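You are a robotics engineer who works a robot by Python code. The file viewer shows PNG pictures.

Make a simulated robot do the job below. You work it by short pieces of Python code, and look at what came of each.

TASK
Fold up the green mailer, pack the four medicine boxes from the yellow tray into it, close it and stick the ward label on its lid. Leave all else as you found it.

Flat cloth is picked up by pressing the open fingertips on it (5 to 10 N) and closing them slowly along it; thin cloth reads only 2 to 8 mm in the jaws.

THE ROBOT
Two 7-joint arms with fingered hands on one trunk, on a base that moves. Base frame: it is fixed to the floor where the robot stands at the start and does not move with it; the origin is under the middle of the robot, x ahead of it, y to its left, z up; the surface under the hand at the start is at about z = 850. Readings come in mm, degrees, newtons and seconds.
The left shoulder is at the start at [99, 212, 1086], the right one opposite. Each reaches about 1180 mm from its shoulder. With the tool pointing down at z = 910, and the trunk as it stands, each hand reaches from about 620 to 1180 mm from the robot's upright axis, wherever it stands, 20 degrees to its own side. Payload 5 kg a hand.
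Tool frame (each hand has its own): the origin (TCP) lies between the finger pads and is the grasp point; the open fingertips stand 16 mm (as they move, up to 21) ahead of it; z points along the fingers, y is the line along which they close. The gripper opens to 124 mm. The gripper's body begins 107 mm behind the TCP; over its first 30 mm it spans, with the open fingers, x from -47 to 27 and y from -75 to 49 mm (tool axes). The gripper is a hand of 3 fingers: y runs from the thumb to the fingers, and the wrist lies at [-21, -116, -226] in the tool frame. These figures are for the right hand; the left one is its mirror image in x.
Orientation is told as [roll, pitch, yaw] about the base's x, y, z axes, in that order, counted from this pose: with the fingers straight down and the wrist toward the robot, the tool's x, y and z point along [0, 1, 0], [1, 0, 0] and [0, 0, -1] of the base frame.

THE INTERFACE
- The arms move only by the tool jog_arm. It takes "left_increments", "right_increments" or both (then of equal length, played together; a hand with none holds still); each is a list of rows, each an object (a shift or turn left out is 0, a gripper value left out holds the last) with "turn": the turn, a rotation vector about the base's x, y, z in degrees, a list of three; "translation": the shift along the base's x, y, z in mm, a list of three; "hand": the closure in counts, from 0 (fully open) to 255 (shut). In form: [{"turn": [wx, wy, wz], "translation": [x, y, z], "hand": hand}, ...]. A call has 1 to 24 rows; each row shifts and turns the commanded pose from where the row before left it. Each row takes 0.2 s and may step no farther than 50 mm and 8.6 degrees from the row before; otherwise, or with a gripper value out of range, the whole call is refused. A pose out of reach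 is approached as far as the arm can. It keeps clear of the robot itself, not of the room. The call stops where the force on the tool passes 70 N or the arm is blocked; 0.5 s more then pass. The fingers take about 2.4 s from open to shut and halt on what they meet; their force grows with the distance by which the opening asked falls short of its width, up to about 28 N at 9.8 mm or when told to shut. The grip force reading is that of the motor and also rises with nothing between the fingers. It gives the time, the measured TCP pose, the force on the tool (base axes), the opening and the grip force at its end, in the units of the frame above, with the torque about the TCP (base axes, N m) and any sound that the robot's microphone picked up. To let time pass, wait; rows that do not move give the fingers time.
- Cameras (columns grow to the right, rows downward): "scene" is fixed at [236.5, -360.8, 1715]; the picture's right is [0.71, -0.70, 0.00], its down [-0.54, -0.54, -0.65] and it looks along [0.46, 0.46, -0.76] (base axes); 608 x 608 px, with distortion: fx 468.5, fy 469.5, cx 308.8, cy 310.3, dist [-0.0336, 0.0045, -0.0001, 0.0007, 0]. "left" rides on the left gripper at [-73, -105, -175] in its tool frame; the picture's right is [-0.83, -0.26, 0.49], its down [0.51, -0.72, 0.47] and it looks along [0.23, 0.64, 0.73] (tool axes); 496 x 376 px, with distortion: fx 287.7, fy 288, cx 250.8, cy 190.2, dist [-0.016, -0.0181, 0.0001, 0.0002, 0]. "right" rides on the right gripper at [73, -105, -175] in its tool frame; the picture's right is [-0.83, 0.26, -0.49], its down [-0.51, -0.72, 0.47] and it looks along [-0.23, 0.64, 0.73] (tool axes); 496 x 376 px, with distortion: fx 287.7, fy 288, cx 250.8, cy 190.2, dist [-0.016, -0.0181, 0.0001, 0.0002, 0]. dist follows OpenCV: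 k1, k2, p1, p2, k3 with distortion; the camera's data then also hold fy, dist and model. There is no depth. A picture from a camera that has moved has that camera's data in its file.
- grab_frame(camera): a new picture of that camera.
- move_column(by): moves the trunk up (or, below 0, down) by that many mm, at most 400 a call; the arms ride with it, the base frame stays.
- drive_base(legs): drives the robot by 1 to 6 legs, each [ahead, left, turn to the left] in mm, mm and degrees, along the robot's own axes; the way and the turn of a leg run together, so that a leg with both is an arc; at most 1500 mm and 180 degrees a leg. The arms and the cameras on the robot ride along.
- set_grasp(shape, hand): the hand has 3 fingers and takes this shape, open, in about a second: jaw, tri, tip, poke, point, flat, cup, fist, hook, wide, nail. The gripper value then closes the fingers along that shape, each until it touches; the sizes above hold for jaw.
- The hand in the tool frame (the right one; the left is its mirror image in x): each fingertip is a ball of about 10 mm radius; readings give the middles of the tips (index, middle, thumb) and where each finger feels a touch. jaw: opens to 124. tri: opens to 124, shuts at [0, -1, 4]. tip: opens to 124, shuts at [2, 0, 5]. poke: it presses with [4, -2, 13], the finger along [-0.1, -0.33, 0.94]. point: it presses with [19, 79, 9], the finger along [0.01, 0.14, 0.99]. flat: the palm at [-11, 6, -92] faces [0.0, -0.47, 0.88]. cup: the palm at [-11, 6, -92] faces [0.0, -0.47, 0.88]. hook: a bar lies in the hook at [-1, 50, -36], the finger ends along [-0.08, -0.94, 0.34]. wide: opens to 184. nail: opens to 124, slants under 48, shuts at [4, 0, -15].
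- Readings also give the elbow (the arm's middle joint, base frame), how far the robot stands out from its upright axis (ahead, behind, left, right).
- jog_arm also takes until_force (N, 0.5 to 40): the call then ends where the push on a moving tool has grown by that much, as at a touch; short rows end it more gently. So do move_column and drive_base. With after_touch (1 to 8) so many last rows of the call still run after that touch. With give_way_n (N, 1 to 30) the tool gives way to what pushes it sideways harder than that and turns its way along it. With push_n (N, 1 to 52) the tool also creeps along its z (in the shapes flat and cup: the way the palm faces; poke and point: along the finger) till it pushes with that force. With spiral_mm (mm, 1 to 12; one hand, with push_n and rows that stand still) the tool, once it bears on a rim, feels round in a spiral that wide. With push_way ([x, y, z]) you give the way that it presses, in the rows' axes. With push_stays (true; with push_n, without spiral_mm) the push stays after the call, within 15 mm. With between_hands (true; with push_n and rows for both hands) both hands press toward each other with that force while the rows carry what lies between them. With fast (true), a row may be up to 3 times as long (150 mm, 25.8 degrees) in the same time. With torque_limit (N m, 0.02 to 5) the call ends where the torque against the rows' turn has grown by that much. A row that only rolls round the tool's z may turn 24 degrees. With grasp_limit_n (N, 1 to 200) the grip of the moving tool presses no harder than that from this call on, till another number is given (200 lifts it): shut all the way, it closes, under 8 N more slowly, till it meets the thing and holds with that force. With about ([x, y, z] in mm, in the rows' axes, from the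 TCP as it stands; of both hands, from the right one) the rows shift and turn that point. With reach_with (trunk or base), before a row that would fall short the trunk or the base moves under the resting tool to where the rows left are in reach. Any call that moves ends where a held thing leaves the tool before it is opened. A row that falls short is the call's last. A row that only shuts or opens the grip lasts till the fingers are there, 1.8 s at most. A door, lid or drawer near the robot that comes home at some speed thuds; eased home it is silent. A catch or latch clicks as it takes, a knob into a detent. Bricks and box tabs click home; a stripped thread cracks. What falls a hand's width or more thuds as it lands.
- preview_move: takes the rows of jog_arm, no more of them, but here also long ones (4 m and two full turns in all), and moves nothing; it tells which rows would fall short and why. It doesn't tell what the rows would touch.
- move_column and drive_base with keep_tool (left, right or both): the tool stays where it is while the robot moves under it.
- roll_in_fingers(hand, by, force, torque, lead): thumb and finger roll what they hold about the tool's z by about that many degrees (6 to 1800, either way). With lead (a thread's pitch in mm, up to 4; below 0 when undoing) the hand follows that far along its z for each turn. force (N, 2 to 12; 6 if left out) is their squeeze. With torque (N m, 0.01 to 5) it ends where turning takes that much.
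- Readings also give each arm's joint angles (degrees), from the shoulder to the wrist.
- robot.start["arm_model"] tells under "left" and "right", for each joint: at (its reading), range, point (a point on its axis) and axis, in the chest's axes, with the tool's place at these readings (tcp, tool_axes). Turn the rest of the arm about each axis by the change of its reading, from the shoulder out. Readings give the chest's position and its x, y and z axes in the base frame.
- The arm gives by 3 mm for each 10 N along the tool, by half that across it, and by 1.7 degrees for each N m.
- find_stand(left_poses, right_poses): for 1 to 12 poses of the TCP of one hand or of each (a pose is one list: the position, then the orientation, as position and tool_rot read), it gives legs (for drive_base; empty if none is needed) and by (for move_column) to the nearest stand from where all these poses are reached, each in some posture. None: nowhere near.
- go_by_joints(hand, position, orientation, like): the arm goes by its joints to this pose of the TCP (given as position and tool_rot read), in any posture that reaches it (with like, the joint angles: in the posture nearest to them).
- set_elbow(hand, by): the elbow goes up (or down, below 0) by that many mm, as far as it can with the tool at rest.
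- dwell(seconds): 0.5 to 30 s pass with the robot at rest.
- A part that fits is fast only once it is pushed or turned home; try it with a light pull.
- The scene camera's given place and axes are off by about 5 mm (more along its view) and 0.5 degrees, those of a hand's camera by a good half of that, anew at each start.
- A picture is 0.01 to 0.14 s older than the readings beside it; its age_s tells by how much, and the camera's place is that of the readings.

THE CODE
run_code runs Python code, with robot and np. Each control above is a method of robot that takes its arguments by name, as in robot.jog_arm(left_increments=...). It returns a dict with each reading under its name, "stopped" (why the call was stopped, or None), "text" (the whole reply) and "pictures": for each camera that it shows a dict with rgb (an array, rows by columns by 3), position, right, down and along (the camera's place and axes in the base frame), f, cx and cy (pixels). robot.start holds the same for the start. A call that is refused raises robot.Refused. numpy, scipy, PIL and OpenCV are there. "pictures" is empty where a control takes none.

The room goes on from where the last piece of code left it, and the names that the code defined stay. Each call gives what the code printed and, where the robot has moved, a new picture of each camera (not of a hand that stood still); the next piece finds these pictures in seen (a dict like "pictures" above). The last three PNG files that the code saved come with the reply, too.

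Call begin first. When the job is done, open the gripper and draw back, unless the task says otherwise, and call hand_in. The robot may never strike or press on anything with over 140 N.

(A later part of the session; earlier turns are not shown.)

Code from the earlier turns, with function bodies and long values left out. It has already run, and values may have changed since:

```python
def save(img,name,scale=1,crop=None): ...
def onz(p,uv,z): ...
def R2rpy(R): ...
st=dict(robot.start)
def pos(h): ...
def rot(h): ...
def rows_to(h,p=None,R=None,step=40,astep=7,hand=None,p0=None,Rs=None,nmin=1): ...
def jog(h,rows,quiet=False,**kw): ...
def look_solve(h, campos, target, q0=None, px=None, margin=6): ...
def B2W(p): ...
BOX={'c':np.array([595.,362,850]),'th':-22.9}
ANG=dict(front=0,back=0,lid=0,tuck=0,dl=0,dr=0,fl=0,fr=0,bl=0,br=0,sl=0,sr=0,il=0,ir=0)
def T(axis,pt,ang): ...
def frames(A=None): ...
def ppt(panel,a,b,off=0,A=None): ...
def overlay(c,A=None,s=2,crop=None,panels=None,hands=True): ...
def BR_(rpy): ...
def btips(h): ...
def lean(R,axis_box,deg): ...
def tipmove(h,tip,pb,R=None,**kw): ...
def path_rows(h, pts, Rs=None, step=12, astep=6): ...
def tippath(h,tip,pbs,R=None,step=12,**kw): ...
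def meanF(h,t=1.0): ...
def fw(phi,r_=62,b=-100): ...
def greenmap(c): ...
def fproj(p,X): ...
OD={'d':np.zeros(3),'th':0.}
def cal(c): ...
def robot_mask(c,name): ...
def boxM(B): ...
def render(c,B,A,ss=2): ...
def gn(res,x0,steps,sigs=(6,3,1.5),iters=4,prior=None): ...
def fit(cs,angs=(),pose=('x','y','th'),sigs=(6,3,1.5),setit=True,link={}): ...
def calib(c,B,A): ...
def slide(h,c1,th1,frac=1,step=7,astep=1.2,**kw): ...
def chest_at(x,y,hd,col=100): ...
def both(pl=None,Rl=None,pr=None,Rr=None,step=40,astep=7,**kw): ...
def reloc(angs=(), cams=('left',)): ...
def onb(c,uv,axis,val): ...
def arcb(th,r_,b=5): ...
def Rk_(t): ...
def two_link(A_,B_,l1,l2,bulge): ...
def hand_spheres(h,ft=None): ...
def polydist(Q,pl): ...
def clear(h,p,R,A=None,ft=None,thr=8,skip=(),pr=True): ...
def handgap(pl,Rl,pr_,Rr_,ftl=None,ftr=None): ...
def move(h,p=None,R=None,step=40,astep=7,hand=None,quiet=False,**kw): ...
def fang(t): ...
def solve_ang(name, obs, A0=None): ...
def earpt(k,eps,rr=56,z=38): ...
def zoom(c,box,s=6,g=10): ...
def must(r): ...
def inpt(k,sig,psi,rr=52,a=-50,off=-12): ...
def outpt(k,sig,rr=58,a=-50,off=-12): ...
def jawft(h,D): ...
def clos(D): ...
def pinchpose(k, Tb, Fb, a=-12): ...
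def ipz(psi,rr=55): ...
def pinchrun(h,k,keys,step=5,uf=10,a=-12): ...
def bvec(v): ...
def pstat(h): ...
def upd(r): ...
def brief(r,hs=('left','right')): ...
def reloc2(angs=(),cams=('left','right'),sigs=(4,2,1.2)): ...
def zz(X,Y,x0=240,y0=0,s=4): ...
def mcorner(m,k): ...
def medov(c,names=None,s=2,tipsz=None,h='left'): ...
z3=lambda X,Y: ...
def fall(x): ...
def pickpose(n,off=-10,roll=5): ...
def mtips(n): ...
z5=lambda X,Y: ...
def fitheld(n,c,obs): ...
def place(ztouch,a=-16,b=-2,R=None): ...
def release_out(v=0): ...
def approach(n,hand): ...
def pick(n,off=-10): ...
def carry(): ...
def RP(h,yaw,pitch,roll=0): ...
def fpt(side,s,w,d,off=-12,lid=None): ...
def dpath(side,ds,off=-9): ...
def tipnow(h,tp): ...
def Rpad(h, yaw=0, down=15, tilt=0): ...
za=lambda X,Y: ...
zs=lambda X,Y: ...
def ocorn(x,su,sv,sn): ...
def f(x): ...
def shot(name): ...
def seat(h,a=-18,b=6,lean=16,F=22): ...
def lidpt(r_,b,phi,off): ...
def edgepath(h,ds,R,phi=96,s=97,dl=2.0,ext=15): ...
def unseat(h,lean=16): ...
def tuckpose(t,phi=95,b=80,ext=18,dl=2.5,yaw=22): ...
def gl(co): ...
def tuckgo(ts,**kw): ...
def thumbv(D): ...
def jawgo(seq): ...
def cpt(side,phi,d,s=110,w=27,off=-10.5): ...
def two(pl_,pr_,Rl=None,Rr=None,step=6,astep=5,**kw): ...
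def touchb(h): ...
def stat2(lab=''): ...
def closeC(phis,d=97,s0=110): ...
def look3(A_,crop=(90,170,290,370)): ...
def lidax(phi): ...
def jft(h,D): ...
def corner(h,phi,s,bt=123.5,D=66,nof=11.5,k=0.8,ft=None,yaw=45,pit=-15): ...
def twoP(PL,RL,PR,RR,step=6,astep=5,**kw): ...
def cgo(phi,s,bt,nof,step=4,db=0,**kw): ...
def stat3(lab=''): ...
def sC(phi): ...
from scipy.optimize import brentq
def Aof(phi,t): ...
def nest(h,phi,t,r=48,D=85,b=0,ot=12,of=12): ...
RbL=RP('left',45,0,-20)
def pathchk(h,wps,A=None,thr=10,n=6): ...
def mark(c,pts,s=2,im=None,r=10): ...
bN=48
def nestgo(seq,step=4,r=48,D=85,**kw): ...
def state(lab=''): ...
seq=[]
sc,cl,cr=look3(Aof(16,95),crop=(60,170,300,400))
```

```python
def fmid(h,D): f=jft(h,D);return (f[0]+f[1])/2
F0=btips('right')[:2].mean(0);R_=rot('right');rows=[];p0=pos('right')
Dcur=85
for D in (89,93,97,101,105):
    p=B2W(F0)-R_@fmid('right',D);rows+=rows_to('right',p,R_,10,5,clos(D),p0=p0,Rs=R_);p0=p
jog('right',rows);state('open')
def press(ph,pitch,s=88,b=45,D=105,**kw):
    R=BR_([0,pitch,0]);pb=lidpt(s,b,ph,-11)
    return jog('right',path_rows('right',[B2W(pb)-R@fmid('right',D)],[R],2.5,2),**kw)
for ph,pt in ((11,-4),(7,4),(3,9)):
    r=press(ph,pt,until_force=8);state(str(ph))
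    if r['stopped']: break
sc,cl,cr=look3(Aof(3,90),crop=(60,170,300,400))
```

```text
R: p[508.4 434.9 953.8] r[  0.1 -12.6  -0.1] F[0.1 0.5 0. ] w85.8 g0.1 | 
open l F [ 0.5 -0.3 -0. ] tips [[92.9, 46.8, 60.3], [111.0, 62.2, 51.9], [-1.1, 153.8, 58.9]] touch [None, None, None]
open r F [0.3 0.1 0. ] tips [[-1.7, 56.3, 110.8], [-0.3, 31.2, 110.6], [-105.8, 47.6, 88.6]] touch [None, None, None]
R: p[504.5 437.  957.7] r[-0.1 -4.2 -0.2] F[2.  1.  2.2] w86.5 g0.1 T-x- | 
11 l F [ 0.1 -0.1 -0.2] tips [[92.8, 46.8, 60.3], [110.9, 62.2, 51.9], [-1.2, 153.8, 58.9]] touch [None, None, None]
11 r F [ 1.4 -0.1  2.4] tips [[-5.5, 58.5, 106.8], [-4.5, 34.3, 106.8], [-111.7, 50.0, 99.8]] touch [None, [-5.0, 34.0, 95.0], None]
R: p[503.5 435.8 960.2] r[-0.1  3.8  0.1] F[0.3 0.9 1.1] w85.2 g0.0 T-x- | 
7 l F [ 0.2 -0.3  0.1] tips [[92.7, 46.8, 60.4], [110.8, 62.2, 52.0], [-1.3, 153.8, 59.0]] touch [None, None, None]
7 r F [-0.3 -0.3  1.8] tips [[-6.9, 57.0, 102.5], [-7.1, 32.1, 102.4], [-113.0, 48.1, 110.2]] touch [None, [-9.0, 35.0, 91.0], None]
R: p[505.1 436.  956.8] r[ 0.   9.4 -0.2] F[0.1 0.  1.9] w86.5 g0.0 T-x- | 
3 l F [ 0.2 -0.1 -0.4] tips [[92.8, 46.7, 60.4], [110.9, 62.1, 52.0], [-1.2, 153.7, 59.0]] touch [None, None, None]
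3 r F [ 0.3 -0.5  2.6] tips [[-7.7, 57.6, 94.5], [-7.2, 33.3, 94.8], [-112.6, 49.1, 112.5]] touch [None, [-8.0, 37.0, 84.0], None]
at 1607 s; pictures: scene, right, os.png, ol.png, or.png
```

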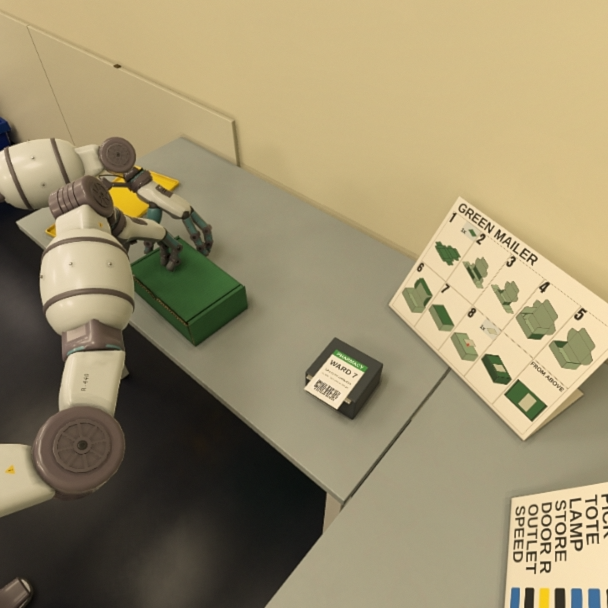

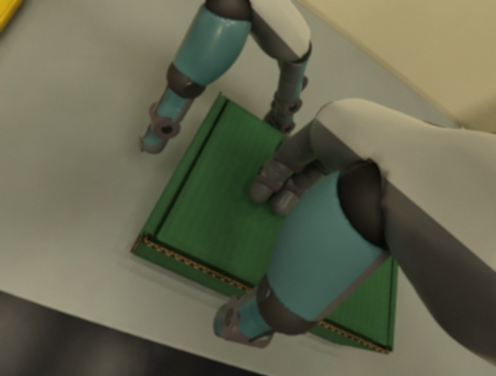

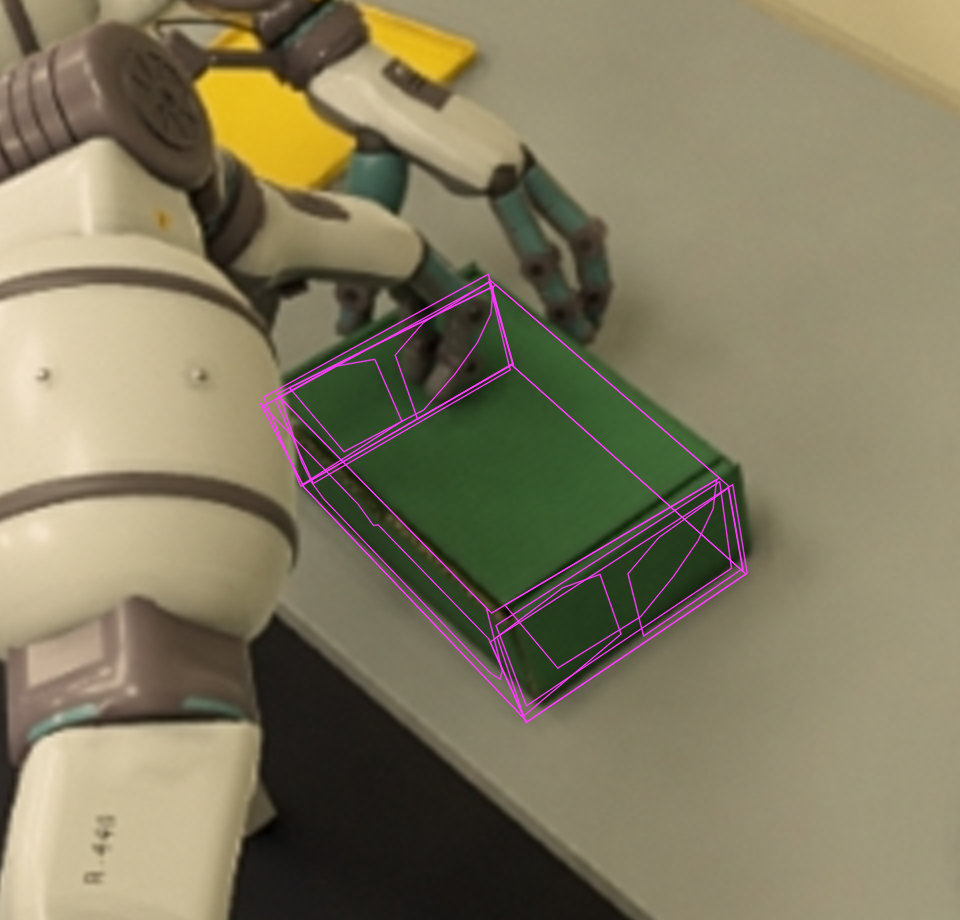

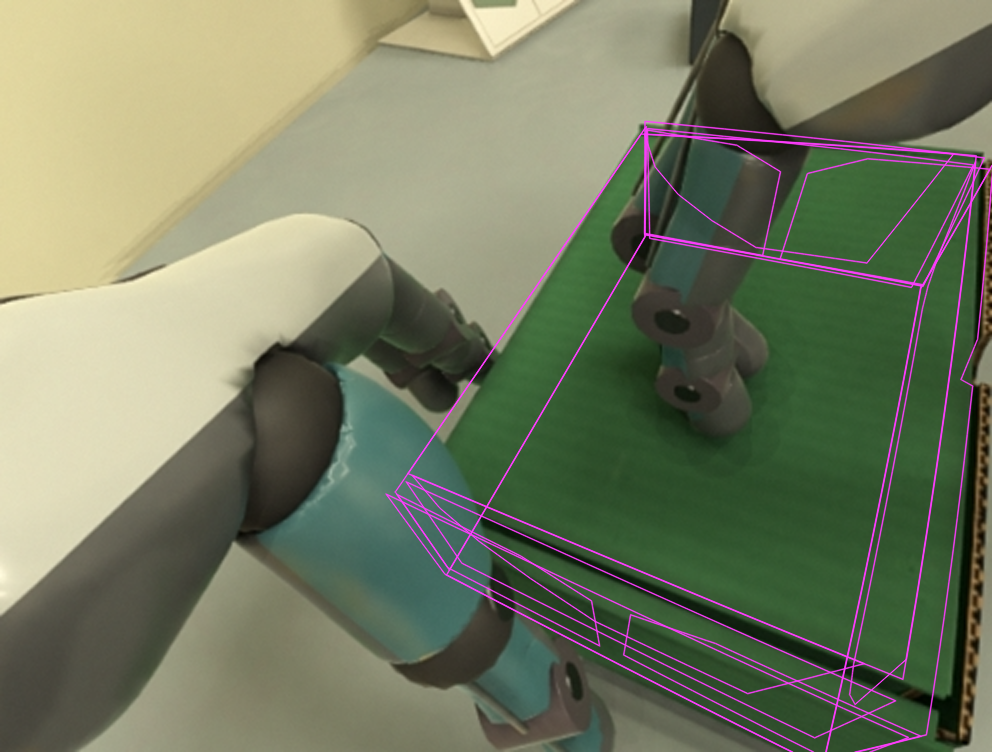

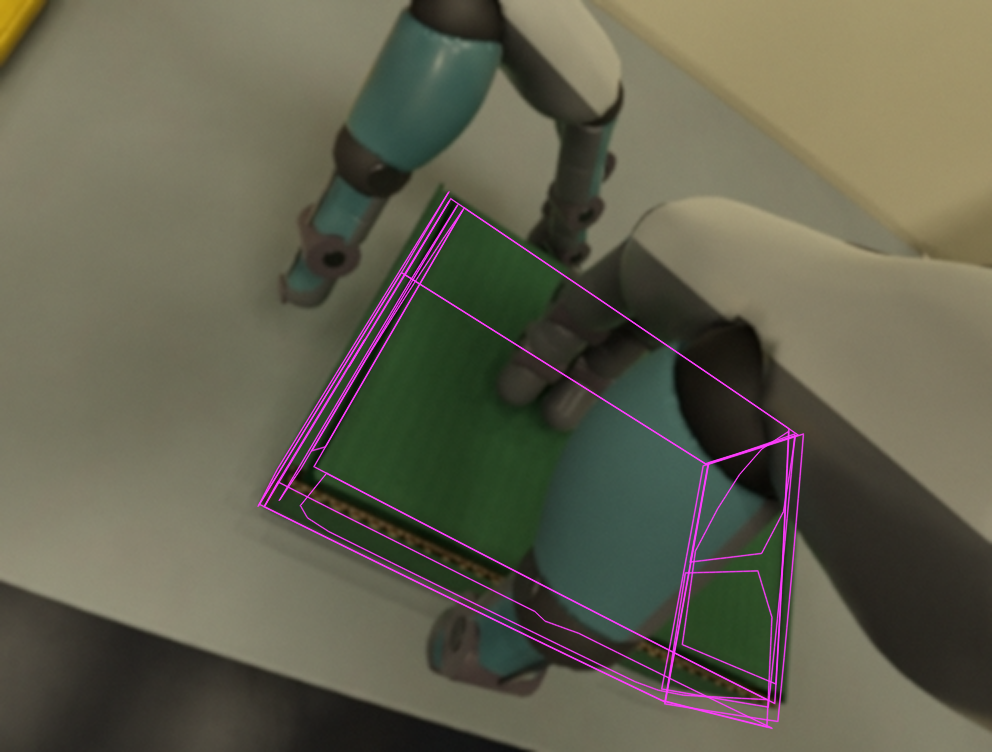

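```python
st.pop('heard',None)
for i in range(6):
    r=jog('right',[{'translation':[0,0,-1.0]}]*2,quiet=True,until_force=8)
    print(r.get('heard'),r['stopped']);state(str(i))
    if r['stopped'] or st['right_mean force'][2]>9: break
sc,cl,cr=look3(Aof(0,90),crop=(60,170,300,400))
```

```text
None None
0 l F [ 0.1  0.1 -0. ] tips [[92.8, 46.9, 60.3], [110.9, 62.3, 51.9], [-1.2, 153.9, 58.9]] touch [None, None, None]
0 r F [ 0.1 -0.3  1.9] tips [[-8.0, 57.1, 92.0], [-9.2, 32.4, 92.0], [-113.4, 48.4, 109.9]] touch [None, [-11.0, 38.0, 82.0], None]
None None
1 l F [-0.2 -0.2 -0. ] tips [[92.7, 46.8, 60.4], [110.8, 62.2, 52.0], [-1.3, 153.8, 59.0]] touch [None, None, None]
1 r F [ 0.8 -0.8  2.6] tips [[-6.9, 56.9, 88.9], [-6.6, 34.4, 88.8], [-112.3, 49.8, 107.4]] touch [[-4.0, 62.0, 79.0], None, None]
None None
2 l F [-0.  -0.1  0. ] tips [[92.4, 46.6, 60.6], [110.5, 62.0, 52.2], [-1.6, 153.6, 59.2]] touch [None, None, None]
2 r F [ 0.3 -0.8  5.3] tips [[-6.9, 57.2, 88.6], [-7.9, 32.8, 88.7], [-112.4, 49.9, 106.3]] touch [[-5.0, 64.0, 78.0], [-9.0, 39.0, 78.0], None]
None None
3 l F [ 0.2 -0.1 -0. ] tips [[92.1, 46.7, 60.9], [110.2, 62.1, 52.5], [-1.9, 153.7, 59.5]] touch [None, None, None]
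3 r F [ 0.5 -0.7  9. ] tips [[-7.9, 58.1, 88.5], [-7.6, 34.0, 88.6], [-112.2, 49.7, 105.9]] touch [[-4.0, 63.0, 78.0], [-9.0, 38.0, 78.0], None]
at 1612 s; pictures: scene, right, os.png, ol.png, or.png
```

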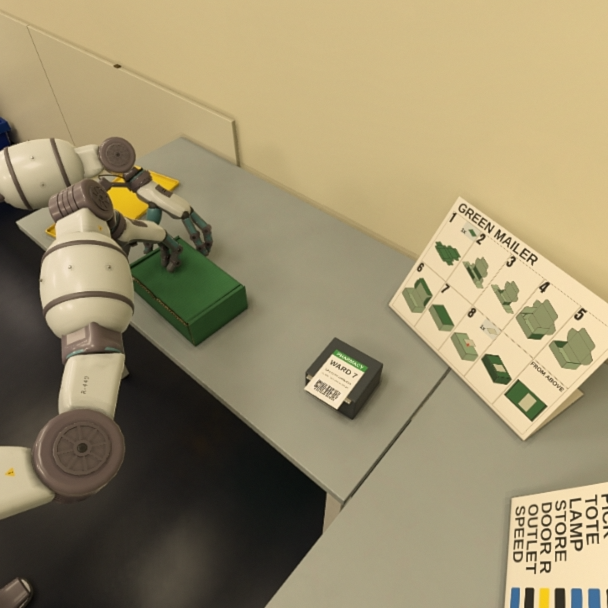

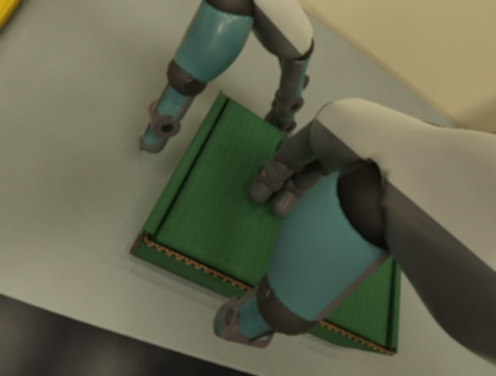

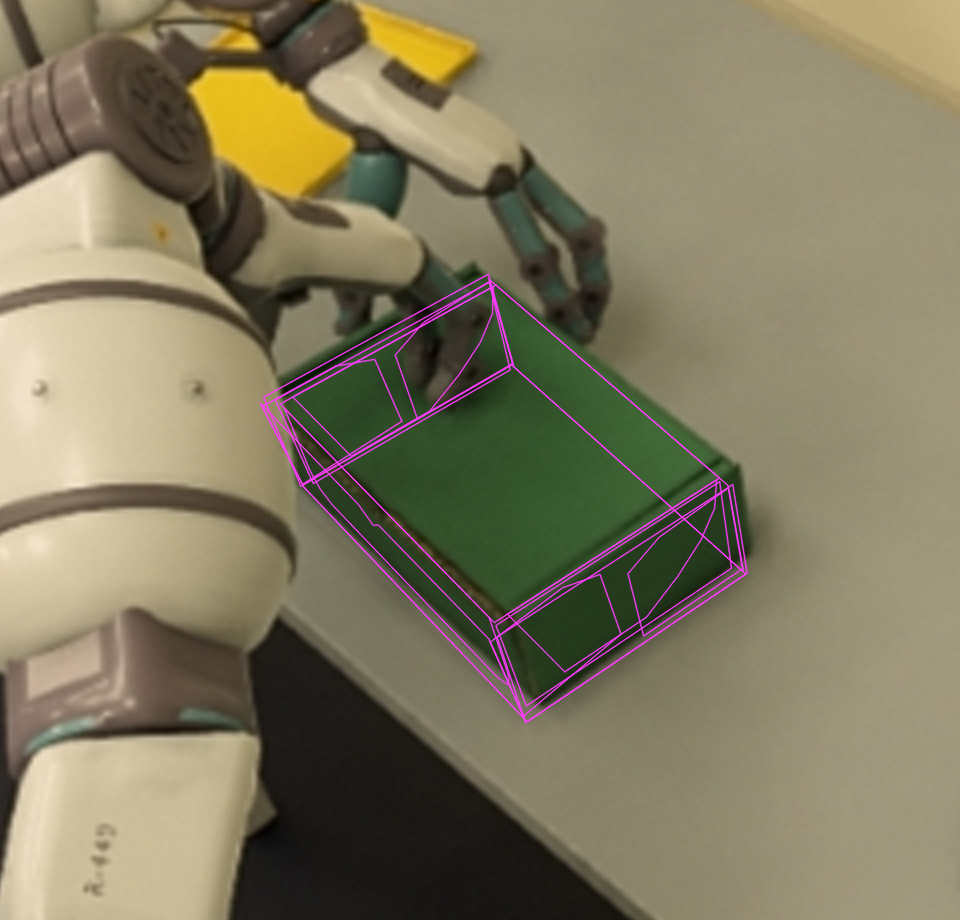

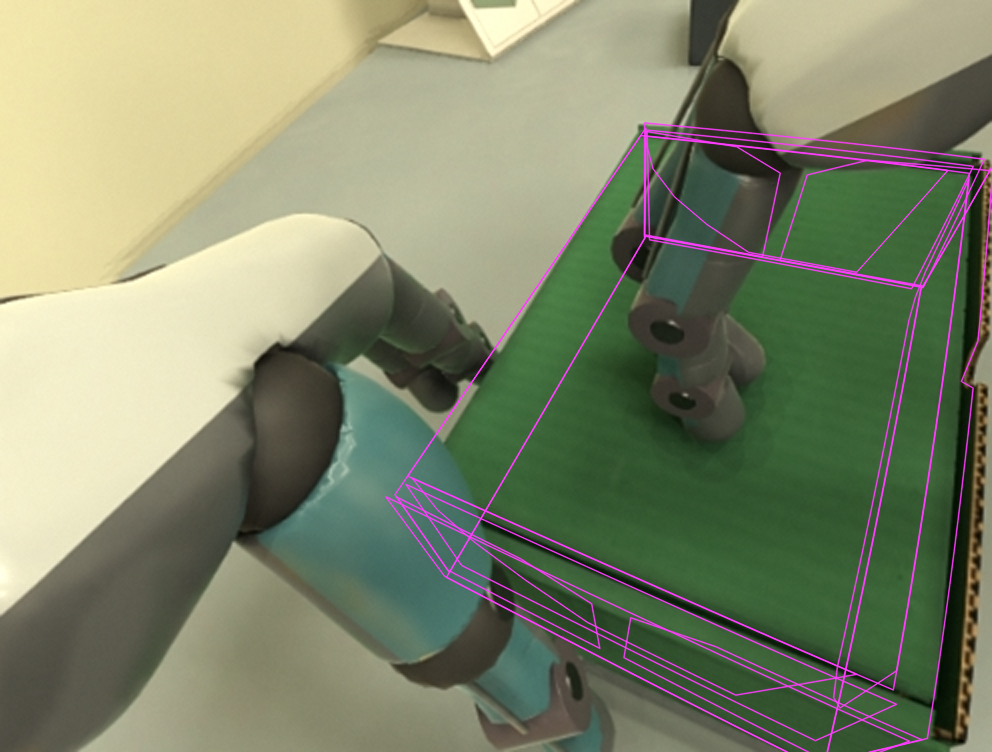

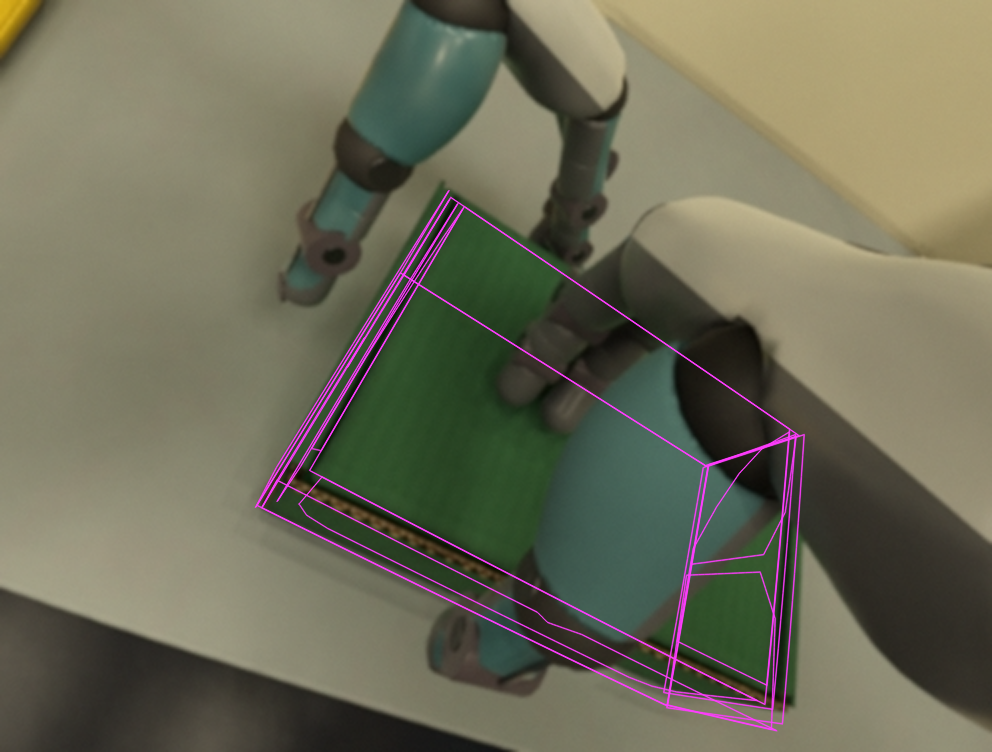

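```python
upd(robot.dwell(seconds=30));state('held')
for i in range(8):
    r=jog('right',[{'translation':[0,0,1.5]}]*2,quiet=True)
    upd(robot.dwell(seconds=1));t=st.get('right_touch') or [None]*3
    print(i,np.round(st['right_mean force'],1),btips('right')[:2,2].round(1),[x is not None for x in t])
sc,cl,cr=look3(Aof(0,90),crop=(60,170,300,400))
```

```text
held l F [ 0.   0.2 -0.2] tips [[92.2, 46.9, 61.0], [110.3, 62.3, 52.6], [-1.8, 153.9, 59.6]] touch [None, None, None]
held r F [-0.2  0.1  8. ] tips [[-8.7, 57.7, 89.2], [-7.0, 33.8, 89.4], [-113.0, 49.5, 106.2]] touch [[-6.0, 62.0, 80.0], [-9.0, 38.0, 79.0], None]
0 [0.2 0.6 4.2] [88.3 88.7] [True, False, False]
1 [-0.  0. -0.] [90.3 90.8] [False, False, False]
2 [0.1 0.1 0.2] [92.4 92.9] [False, False, False]
3 [ 0.  -0.1 -0.1] [95.9 96.4] [False, False, False]
4 [-0.1  0.2  0.1] [98.7 99.2] [False, False, False]
5 [ 0.2 -0.   0. ] [101.5 102. ] [False, False, False]
6 [ 0.1 -0.2  0.2] [104.9 105.4] [False, False, False]
7 [-0.2  0.  -0.4] [106.9 107.4] [False, False, False]
at 1657 s; pictures: scene, right, os.png, ol.png, or.png
```

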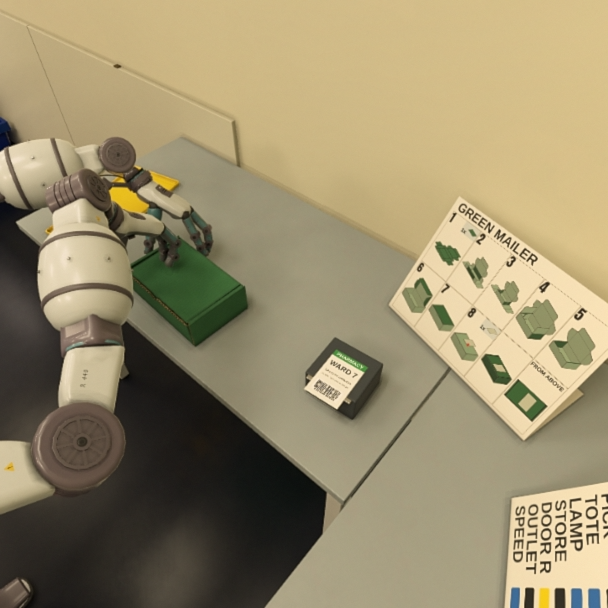

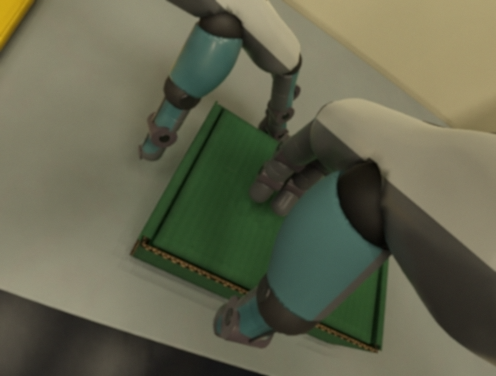

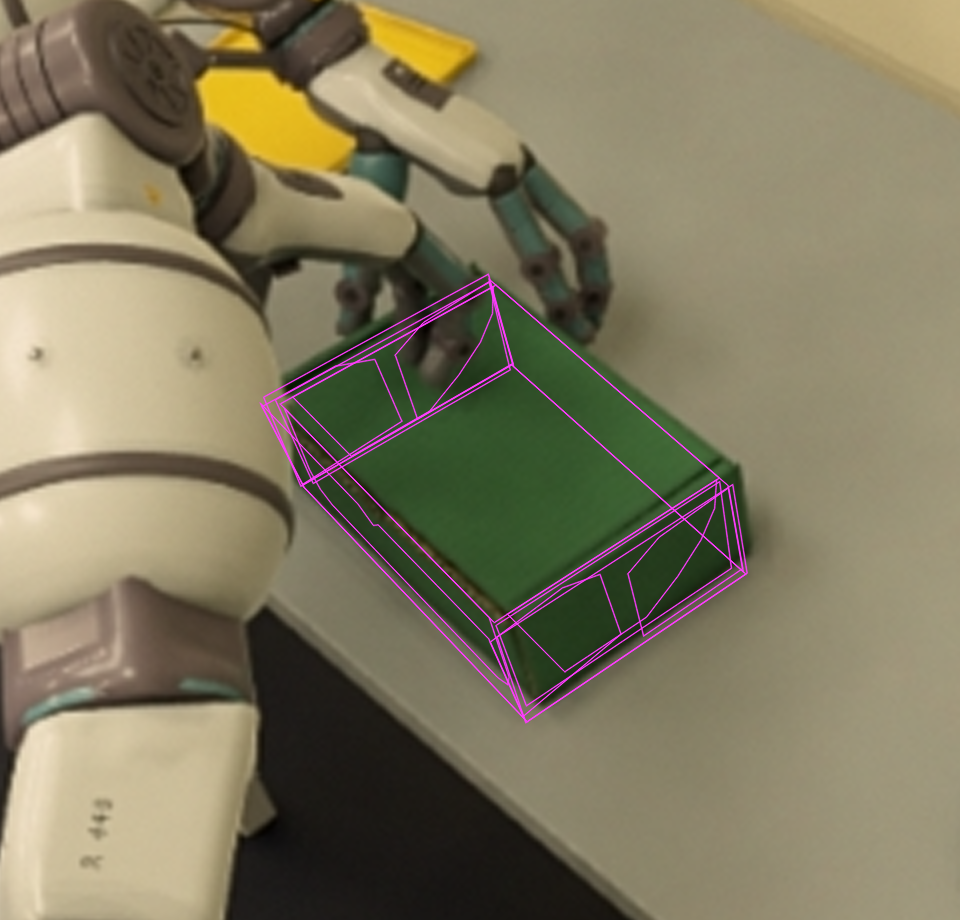

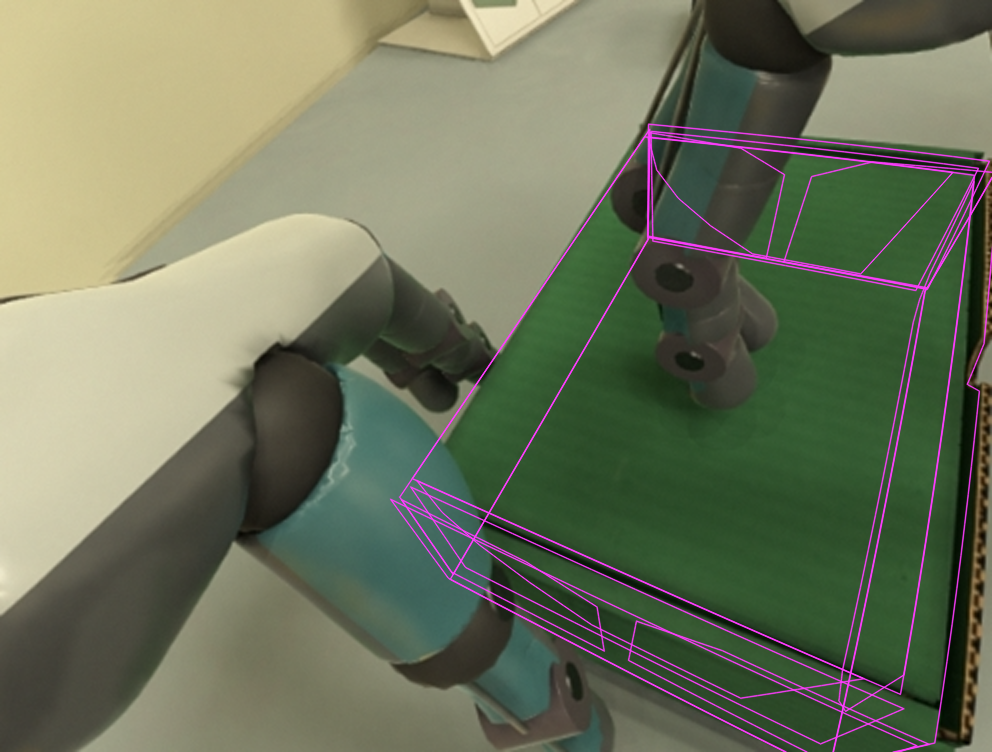

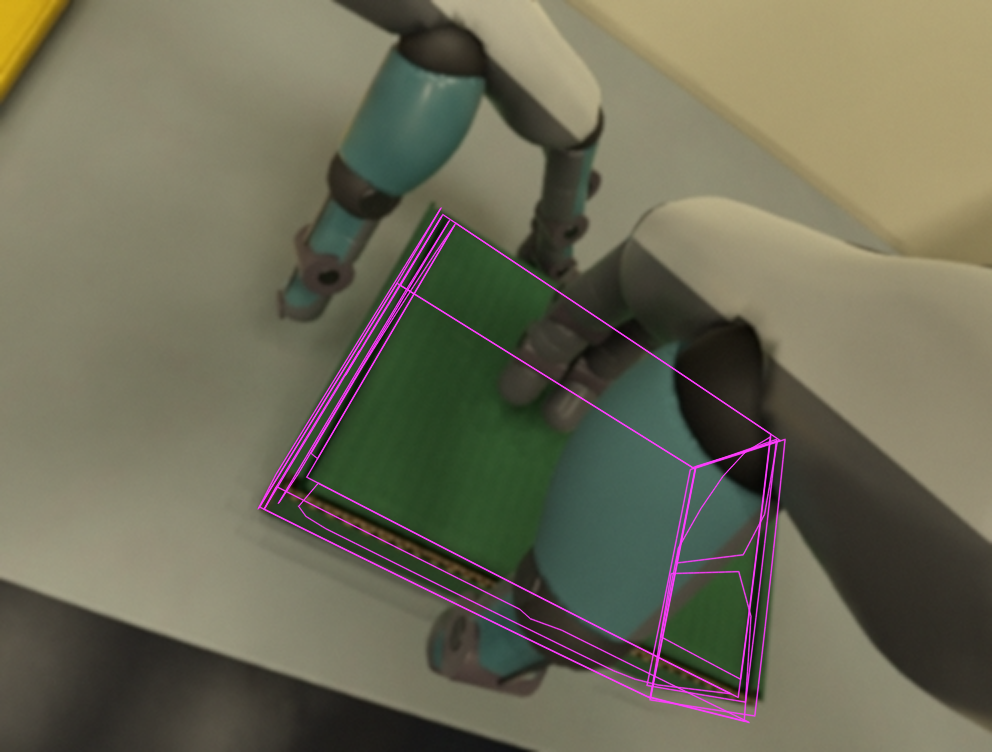

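```python
ANG.update({'lid':90,'tuck':89,'back':90.3})
move('left',pos('left')+bvec([12,8,0]),RbL,step=5)
move('left',pos('left')+bvec([0,10,70]),RbL,step=15)
move('right',pos('right')+[0,0,60],step=15)
RvL=RP('left',50,-15,10);RvR=RP('right',50,-15,10)
twoP(np.array([540,600,1060.]),RvL,np.array([540,200,1060.]),RvR,step=20)
sc,cs=reloc2(('lid',))
sc,cl,cr=look3(ANG,crop=(60,170,300,400))
print(st['left_joint angles'],st['right_joint angles'])
```

```text
L: p[625.6 500.7 912.1] r[-19.8  -0.1 -45.3] F[-0.6 -0.1  0.5] w118.6 g0.1 | 
L: p[625.6 511.6 980.4] r[-20.2   0.  -44.9] F[ 0.8  0.4 -0.8] w118.6 g0.0 | 
R: p[ 504.2  436.2 1031.9] r[ 0.2  9.3 -0.1] F[ 0.1  1.3 -0.5] w86.6 g0.0 | 
fit {'x': 561.6, 'y': 390.3, 'th': 2.2, 'lid': 88.8} 2176.1
fit {'x': 571.7, 'y': 398.8, 'th': 0.3} 1067.4
OD {'d': array([-0. ,  6.1,  0. ]), 'th': np.float64(2.55856190210021)}
[99.1, 52.3, -69.0, 91.7, 85.7, -45.9, -18.5] [85.2, 46.7, -48.8, 96.6, 70.1, -56.7, -11.2]
at 1664 s; pictures: scene, right, left, os.png, ol.png, or.png
```

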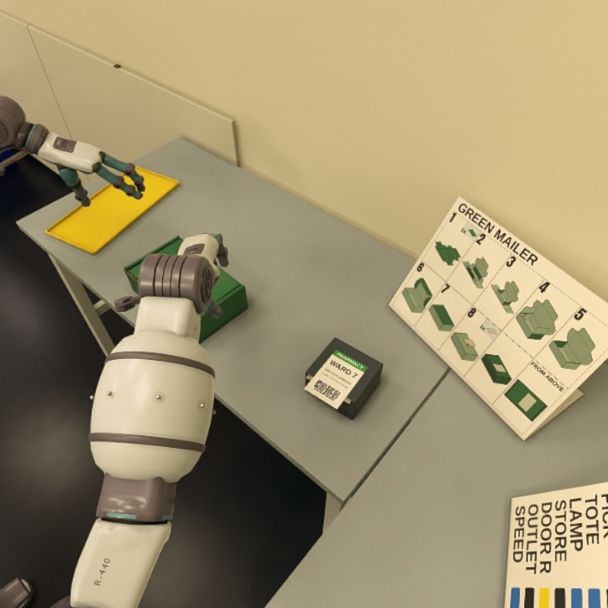

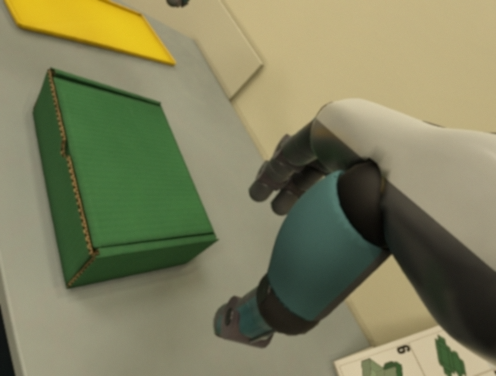

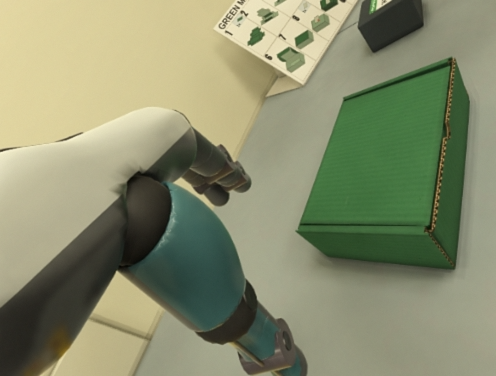

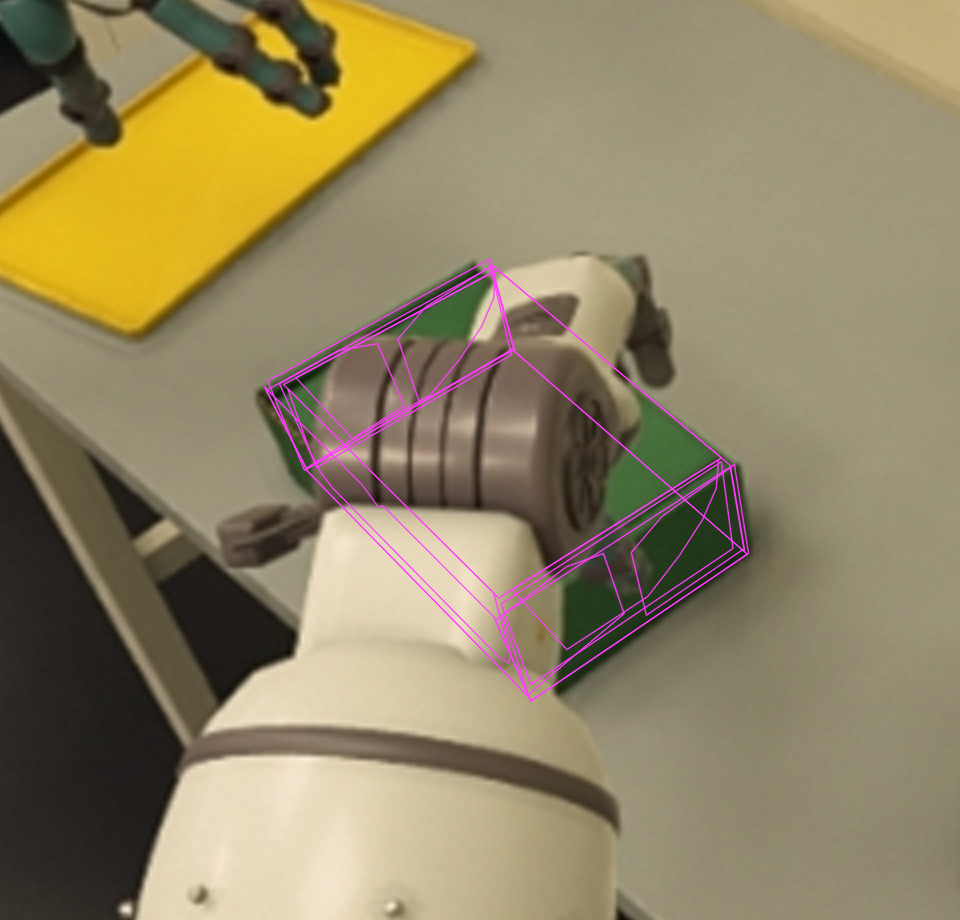

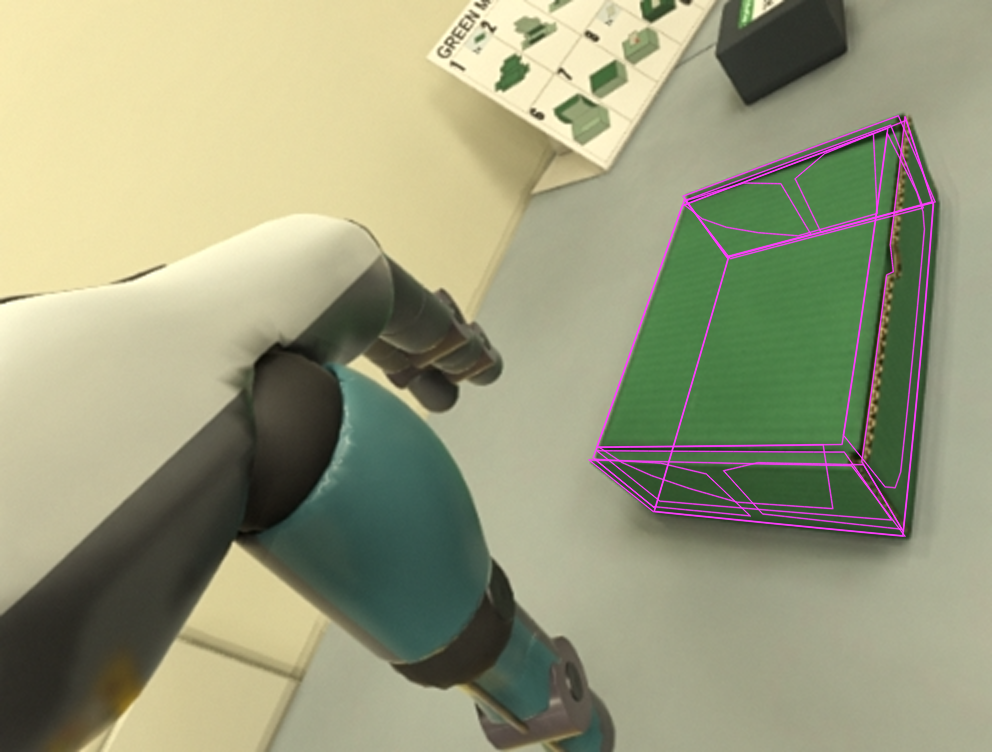

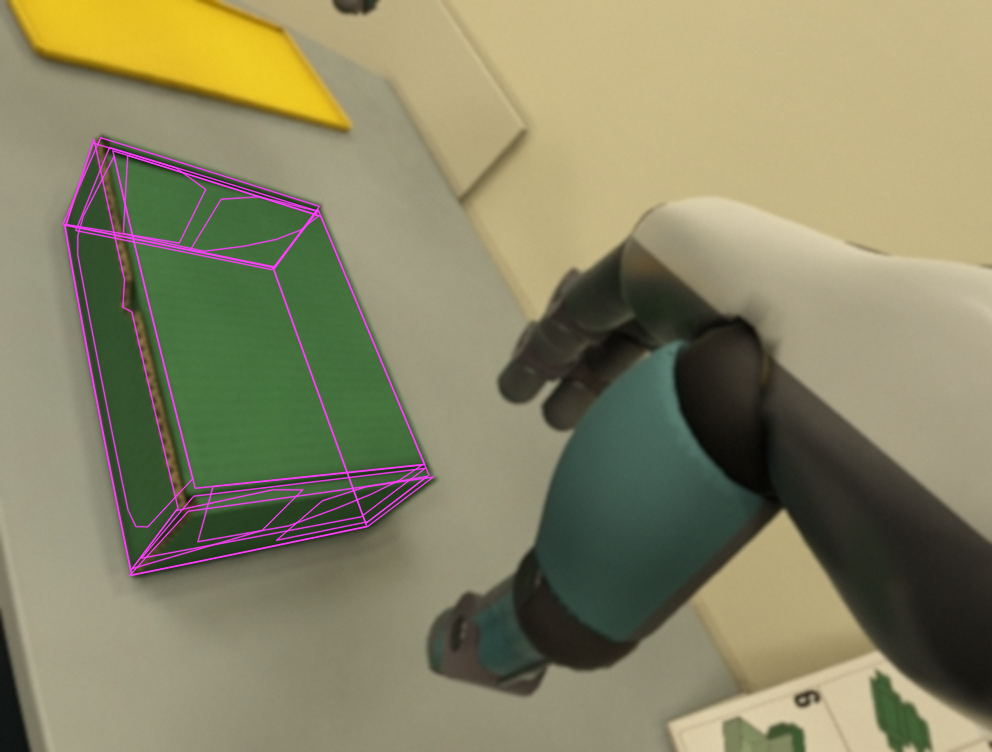

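```python
OD['d']=np.array([9.3,13.4,0.]);OD['th']=0.676
sc=shot('scene')
for uv in ((440,375),(345,500),(265,608),(215,398)): print(uv,onz(sc,uv,850).round())
P,R,q=look_solve('right',np.array([470,-40,1130.]),np.array([625,-45,923.]))
clear('right',P,R,thr=40)
print(robot.preview_move(right_increments=rows_to('right',P,R,40,7))['text'][:400])
```

```text
(440, 375) [ 837. -166.  850.]
(345, 500) [ 495. -207.  850.]
(265, 608) [ 280. -236.  850.]
(215, 398) [449. 126. 850.]
look right tcp [ 621.8 -141.6 1013.4] rpy [-30.6   1.7  22.6] cam [ 469.7  -40.4 1130. ] q [ 90.4  52.7 -54.7  76.   47.2 -62.3 -10.6] elbow [  60.  -203.8 1151.1]
right [  40. -534.  163.] {}
every row is in reach
right fingertips at the last pose, as now bent (base frame): [[668.0, -116.0, 1004.0], [676.0, -135.0, 1016.0], [571.0, -163.0, 1012.0]]
at 1664 s; pictures: scene
```

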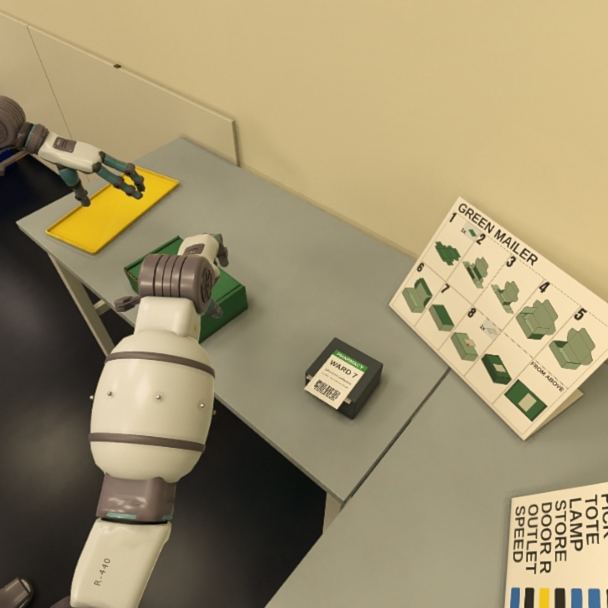

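```python
move('right',[600,0,1060],R,step=25,astep=5)
move('right',P+[0,0,10],R,step=20)
c1=shot('right');save(c1['rgb'],'or.png',2)
sc=shot('scene');fit([sc],(),setit=False)
save(overlay(sc,ANG,s=4,crop=(60,170,300,400)),'os.png')
```

```text
R: p[ 599.4    2.1 1060.2] r[-30.5   1.6  22.2] F[0.  0.3 0.4] w86.6 g0.0 | 
R: p[ 621.9 -142.2 1023.5] r[-30.4   1.7  22.8] F[-1.  -0.6 -0.4] w86.6 g0.1 | 
fit {'x': 569.0, 'y': 396.2, 'th': 2.1} 964.9
at 1668 s; pictures: scene, right, or.png, os.png
```

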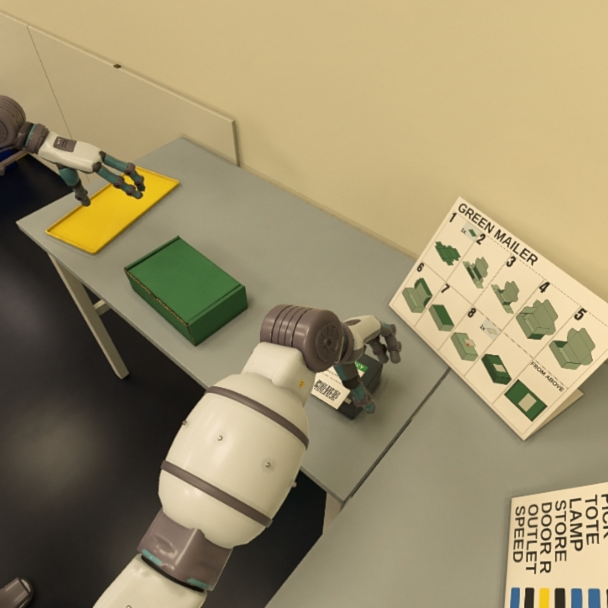

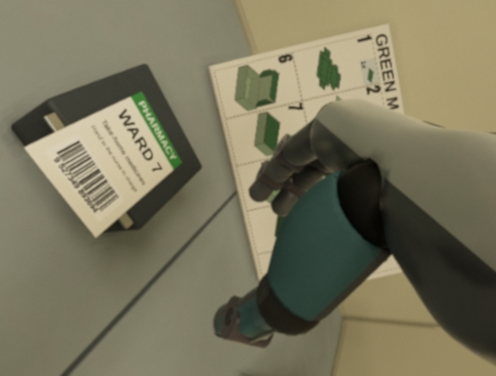

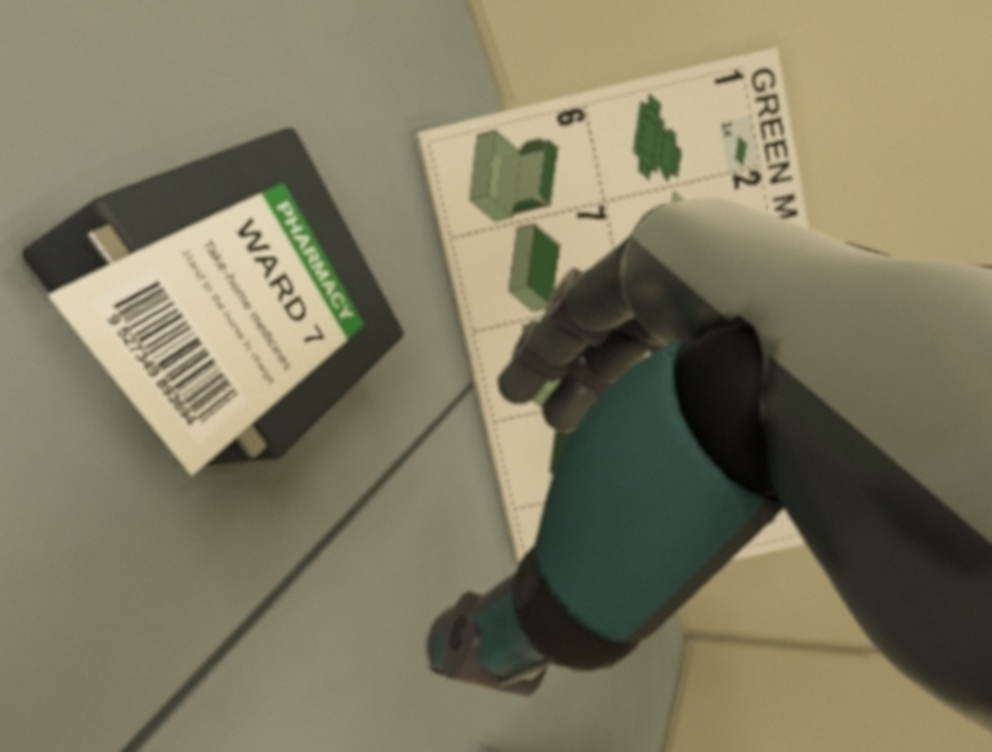

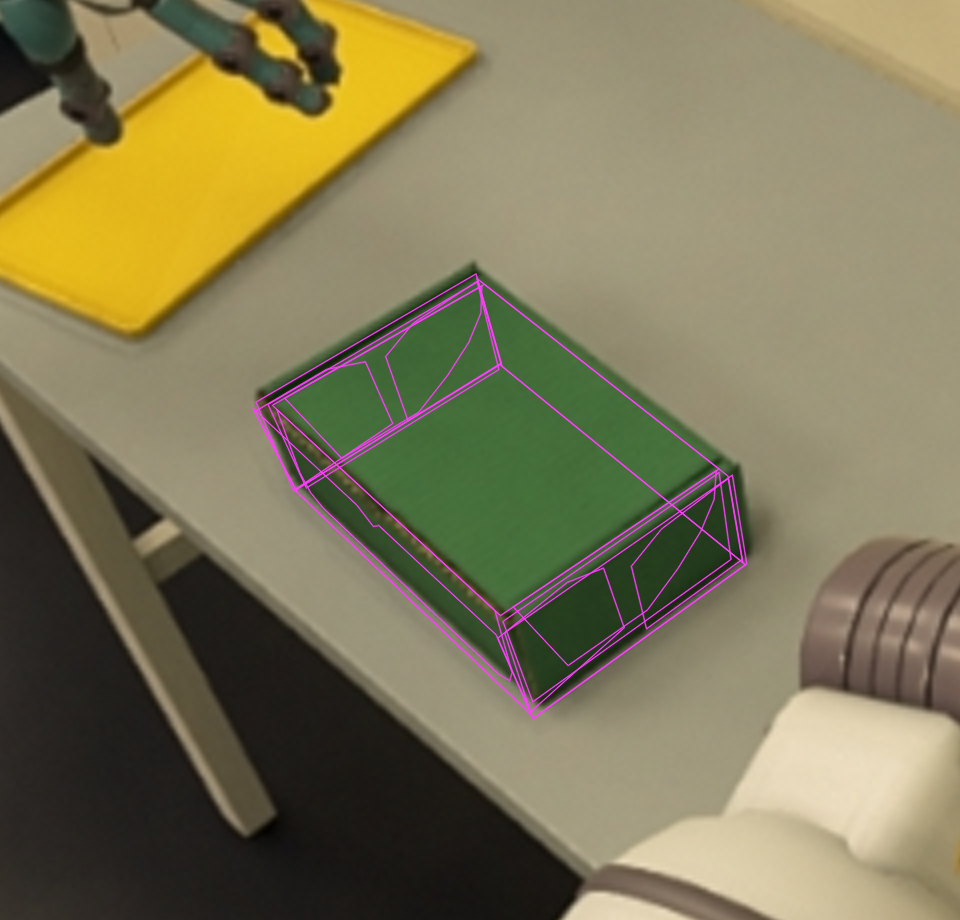

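```python
P2,R2,q=look_solve('right',np.array([560,-230,1130.]),np.array([850,-240,925.]),px=(150,130))
clear('right',P2,R2,thr=60)
P3,R3,q=look_solve('right',np.array([490,90,1030.]),np.array([600,-45,915.]),px=(140,150))
clear('right',P3,R3,thr=60)
def minz(h,p,R,box):
    S_,Rr,N=hand_spheres(h);Wd=S_@R.T+p;lo,hi=np.array(box[0]),np.array(box[1])
    d=np.linalg.norm(np.maximum(np.maximum(lo-Wd,Wd-hi),0),axis=1)-Rr;i=d.argmin();return round(d[i]),N[i]
DISP=([555,-120,850],[720,10,926])
print(minz('right',P2,R2,DISP),minz('right',P3,R3,DISP))
```

```text
look right tcp [ 676.7 -328.2  977.9] rpy [  3.7 -12.5 -16.6] cam [ 558.9 -228.9 1130.3] q [ 92.   46.2 -42.   36.9  58.9 -45.3   0.8] elbow [  94.2 -169.5 1154.5]
right [  88. -722.  128.] {}
look right tcp [ 627.4  -77.5 1012.4] rpy [-74.9  23.2  10. ] cam [ 490.    89.1 1030.7] q [ 96.9  38.8 -76.2  74.4  11.2 -84.3 -11.8] elbow [ 138.7 -112.2 1151.7]
right [  48. -470.  162.] {}
(185, 'thumbT') (46, 'indexT')
at 1668 s; pictures: none, as the robot has not moved
```

```python
move('right',P2+[0,0,50],R2,step=20,astep=5);move('right',P2+[0,0,10],R2,step=15)
c2=shot('right');save(c2['rgb'],'card.png',2.5)
move('right',[630,-140,1060],R,step=20,astep=5)
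move('right',P3+[0,0,30],R3,step=20,astep=5);move('right',P3,R3,step=10)
c3=shot('right');save(zoom(c3,(20,50,260,270),4),'o3.png');save(zoom(c1,(10,60,210,250),5),'o1.png')
```

```text
R: p[ 678.  -327.3 1028.3] r[  3.7 -12.2 -16.7] F[0.2 0.1 0.2] w86.6 g0.1 | 
R: p[ 675.1 -328.5  986.9] r[  3.5 -12.3 -16.7] F[-0.3  0.2 -0.9] w86.6 g0.0 | 
R: p[ 630.2 -141.1 1059.7] r[-30.6   1.6  23.2] F[-0.2  0.1 -0.6] w86.6 g0.1 | 
R: p[ 627.6  -76.6 1043.2] r[-74.8  23.   10.1] F[ 0.   0.2 -0.6] w86.6 g0.1 | 
R: p[ 626.7  -77.8 1012.4] r[-74.8  23.   10.2] F[-0.4  0.  -0.6] w86.6 g0.1 |
at 1678 s; pictures: scene, right, card.png, o3.png, o1.png
```

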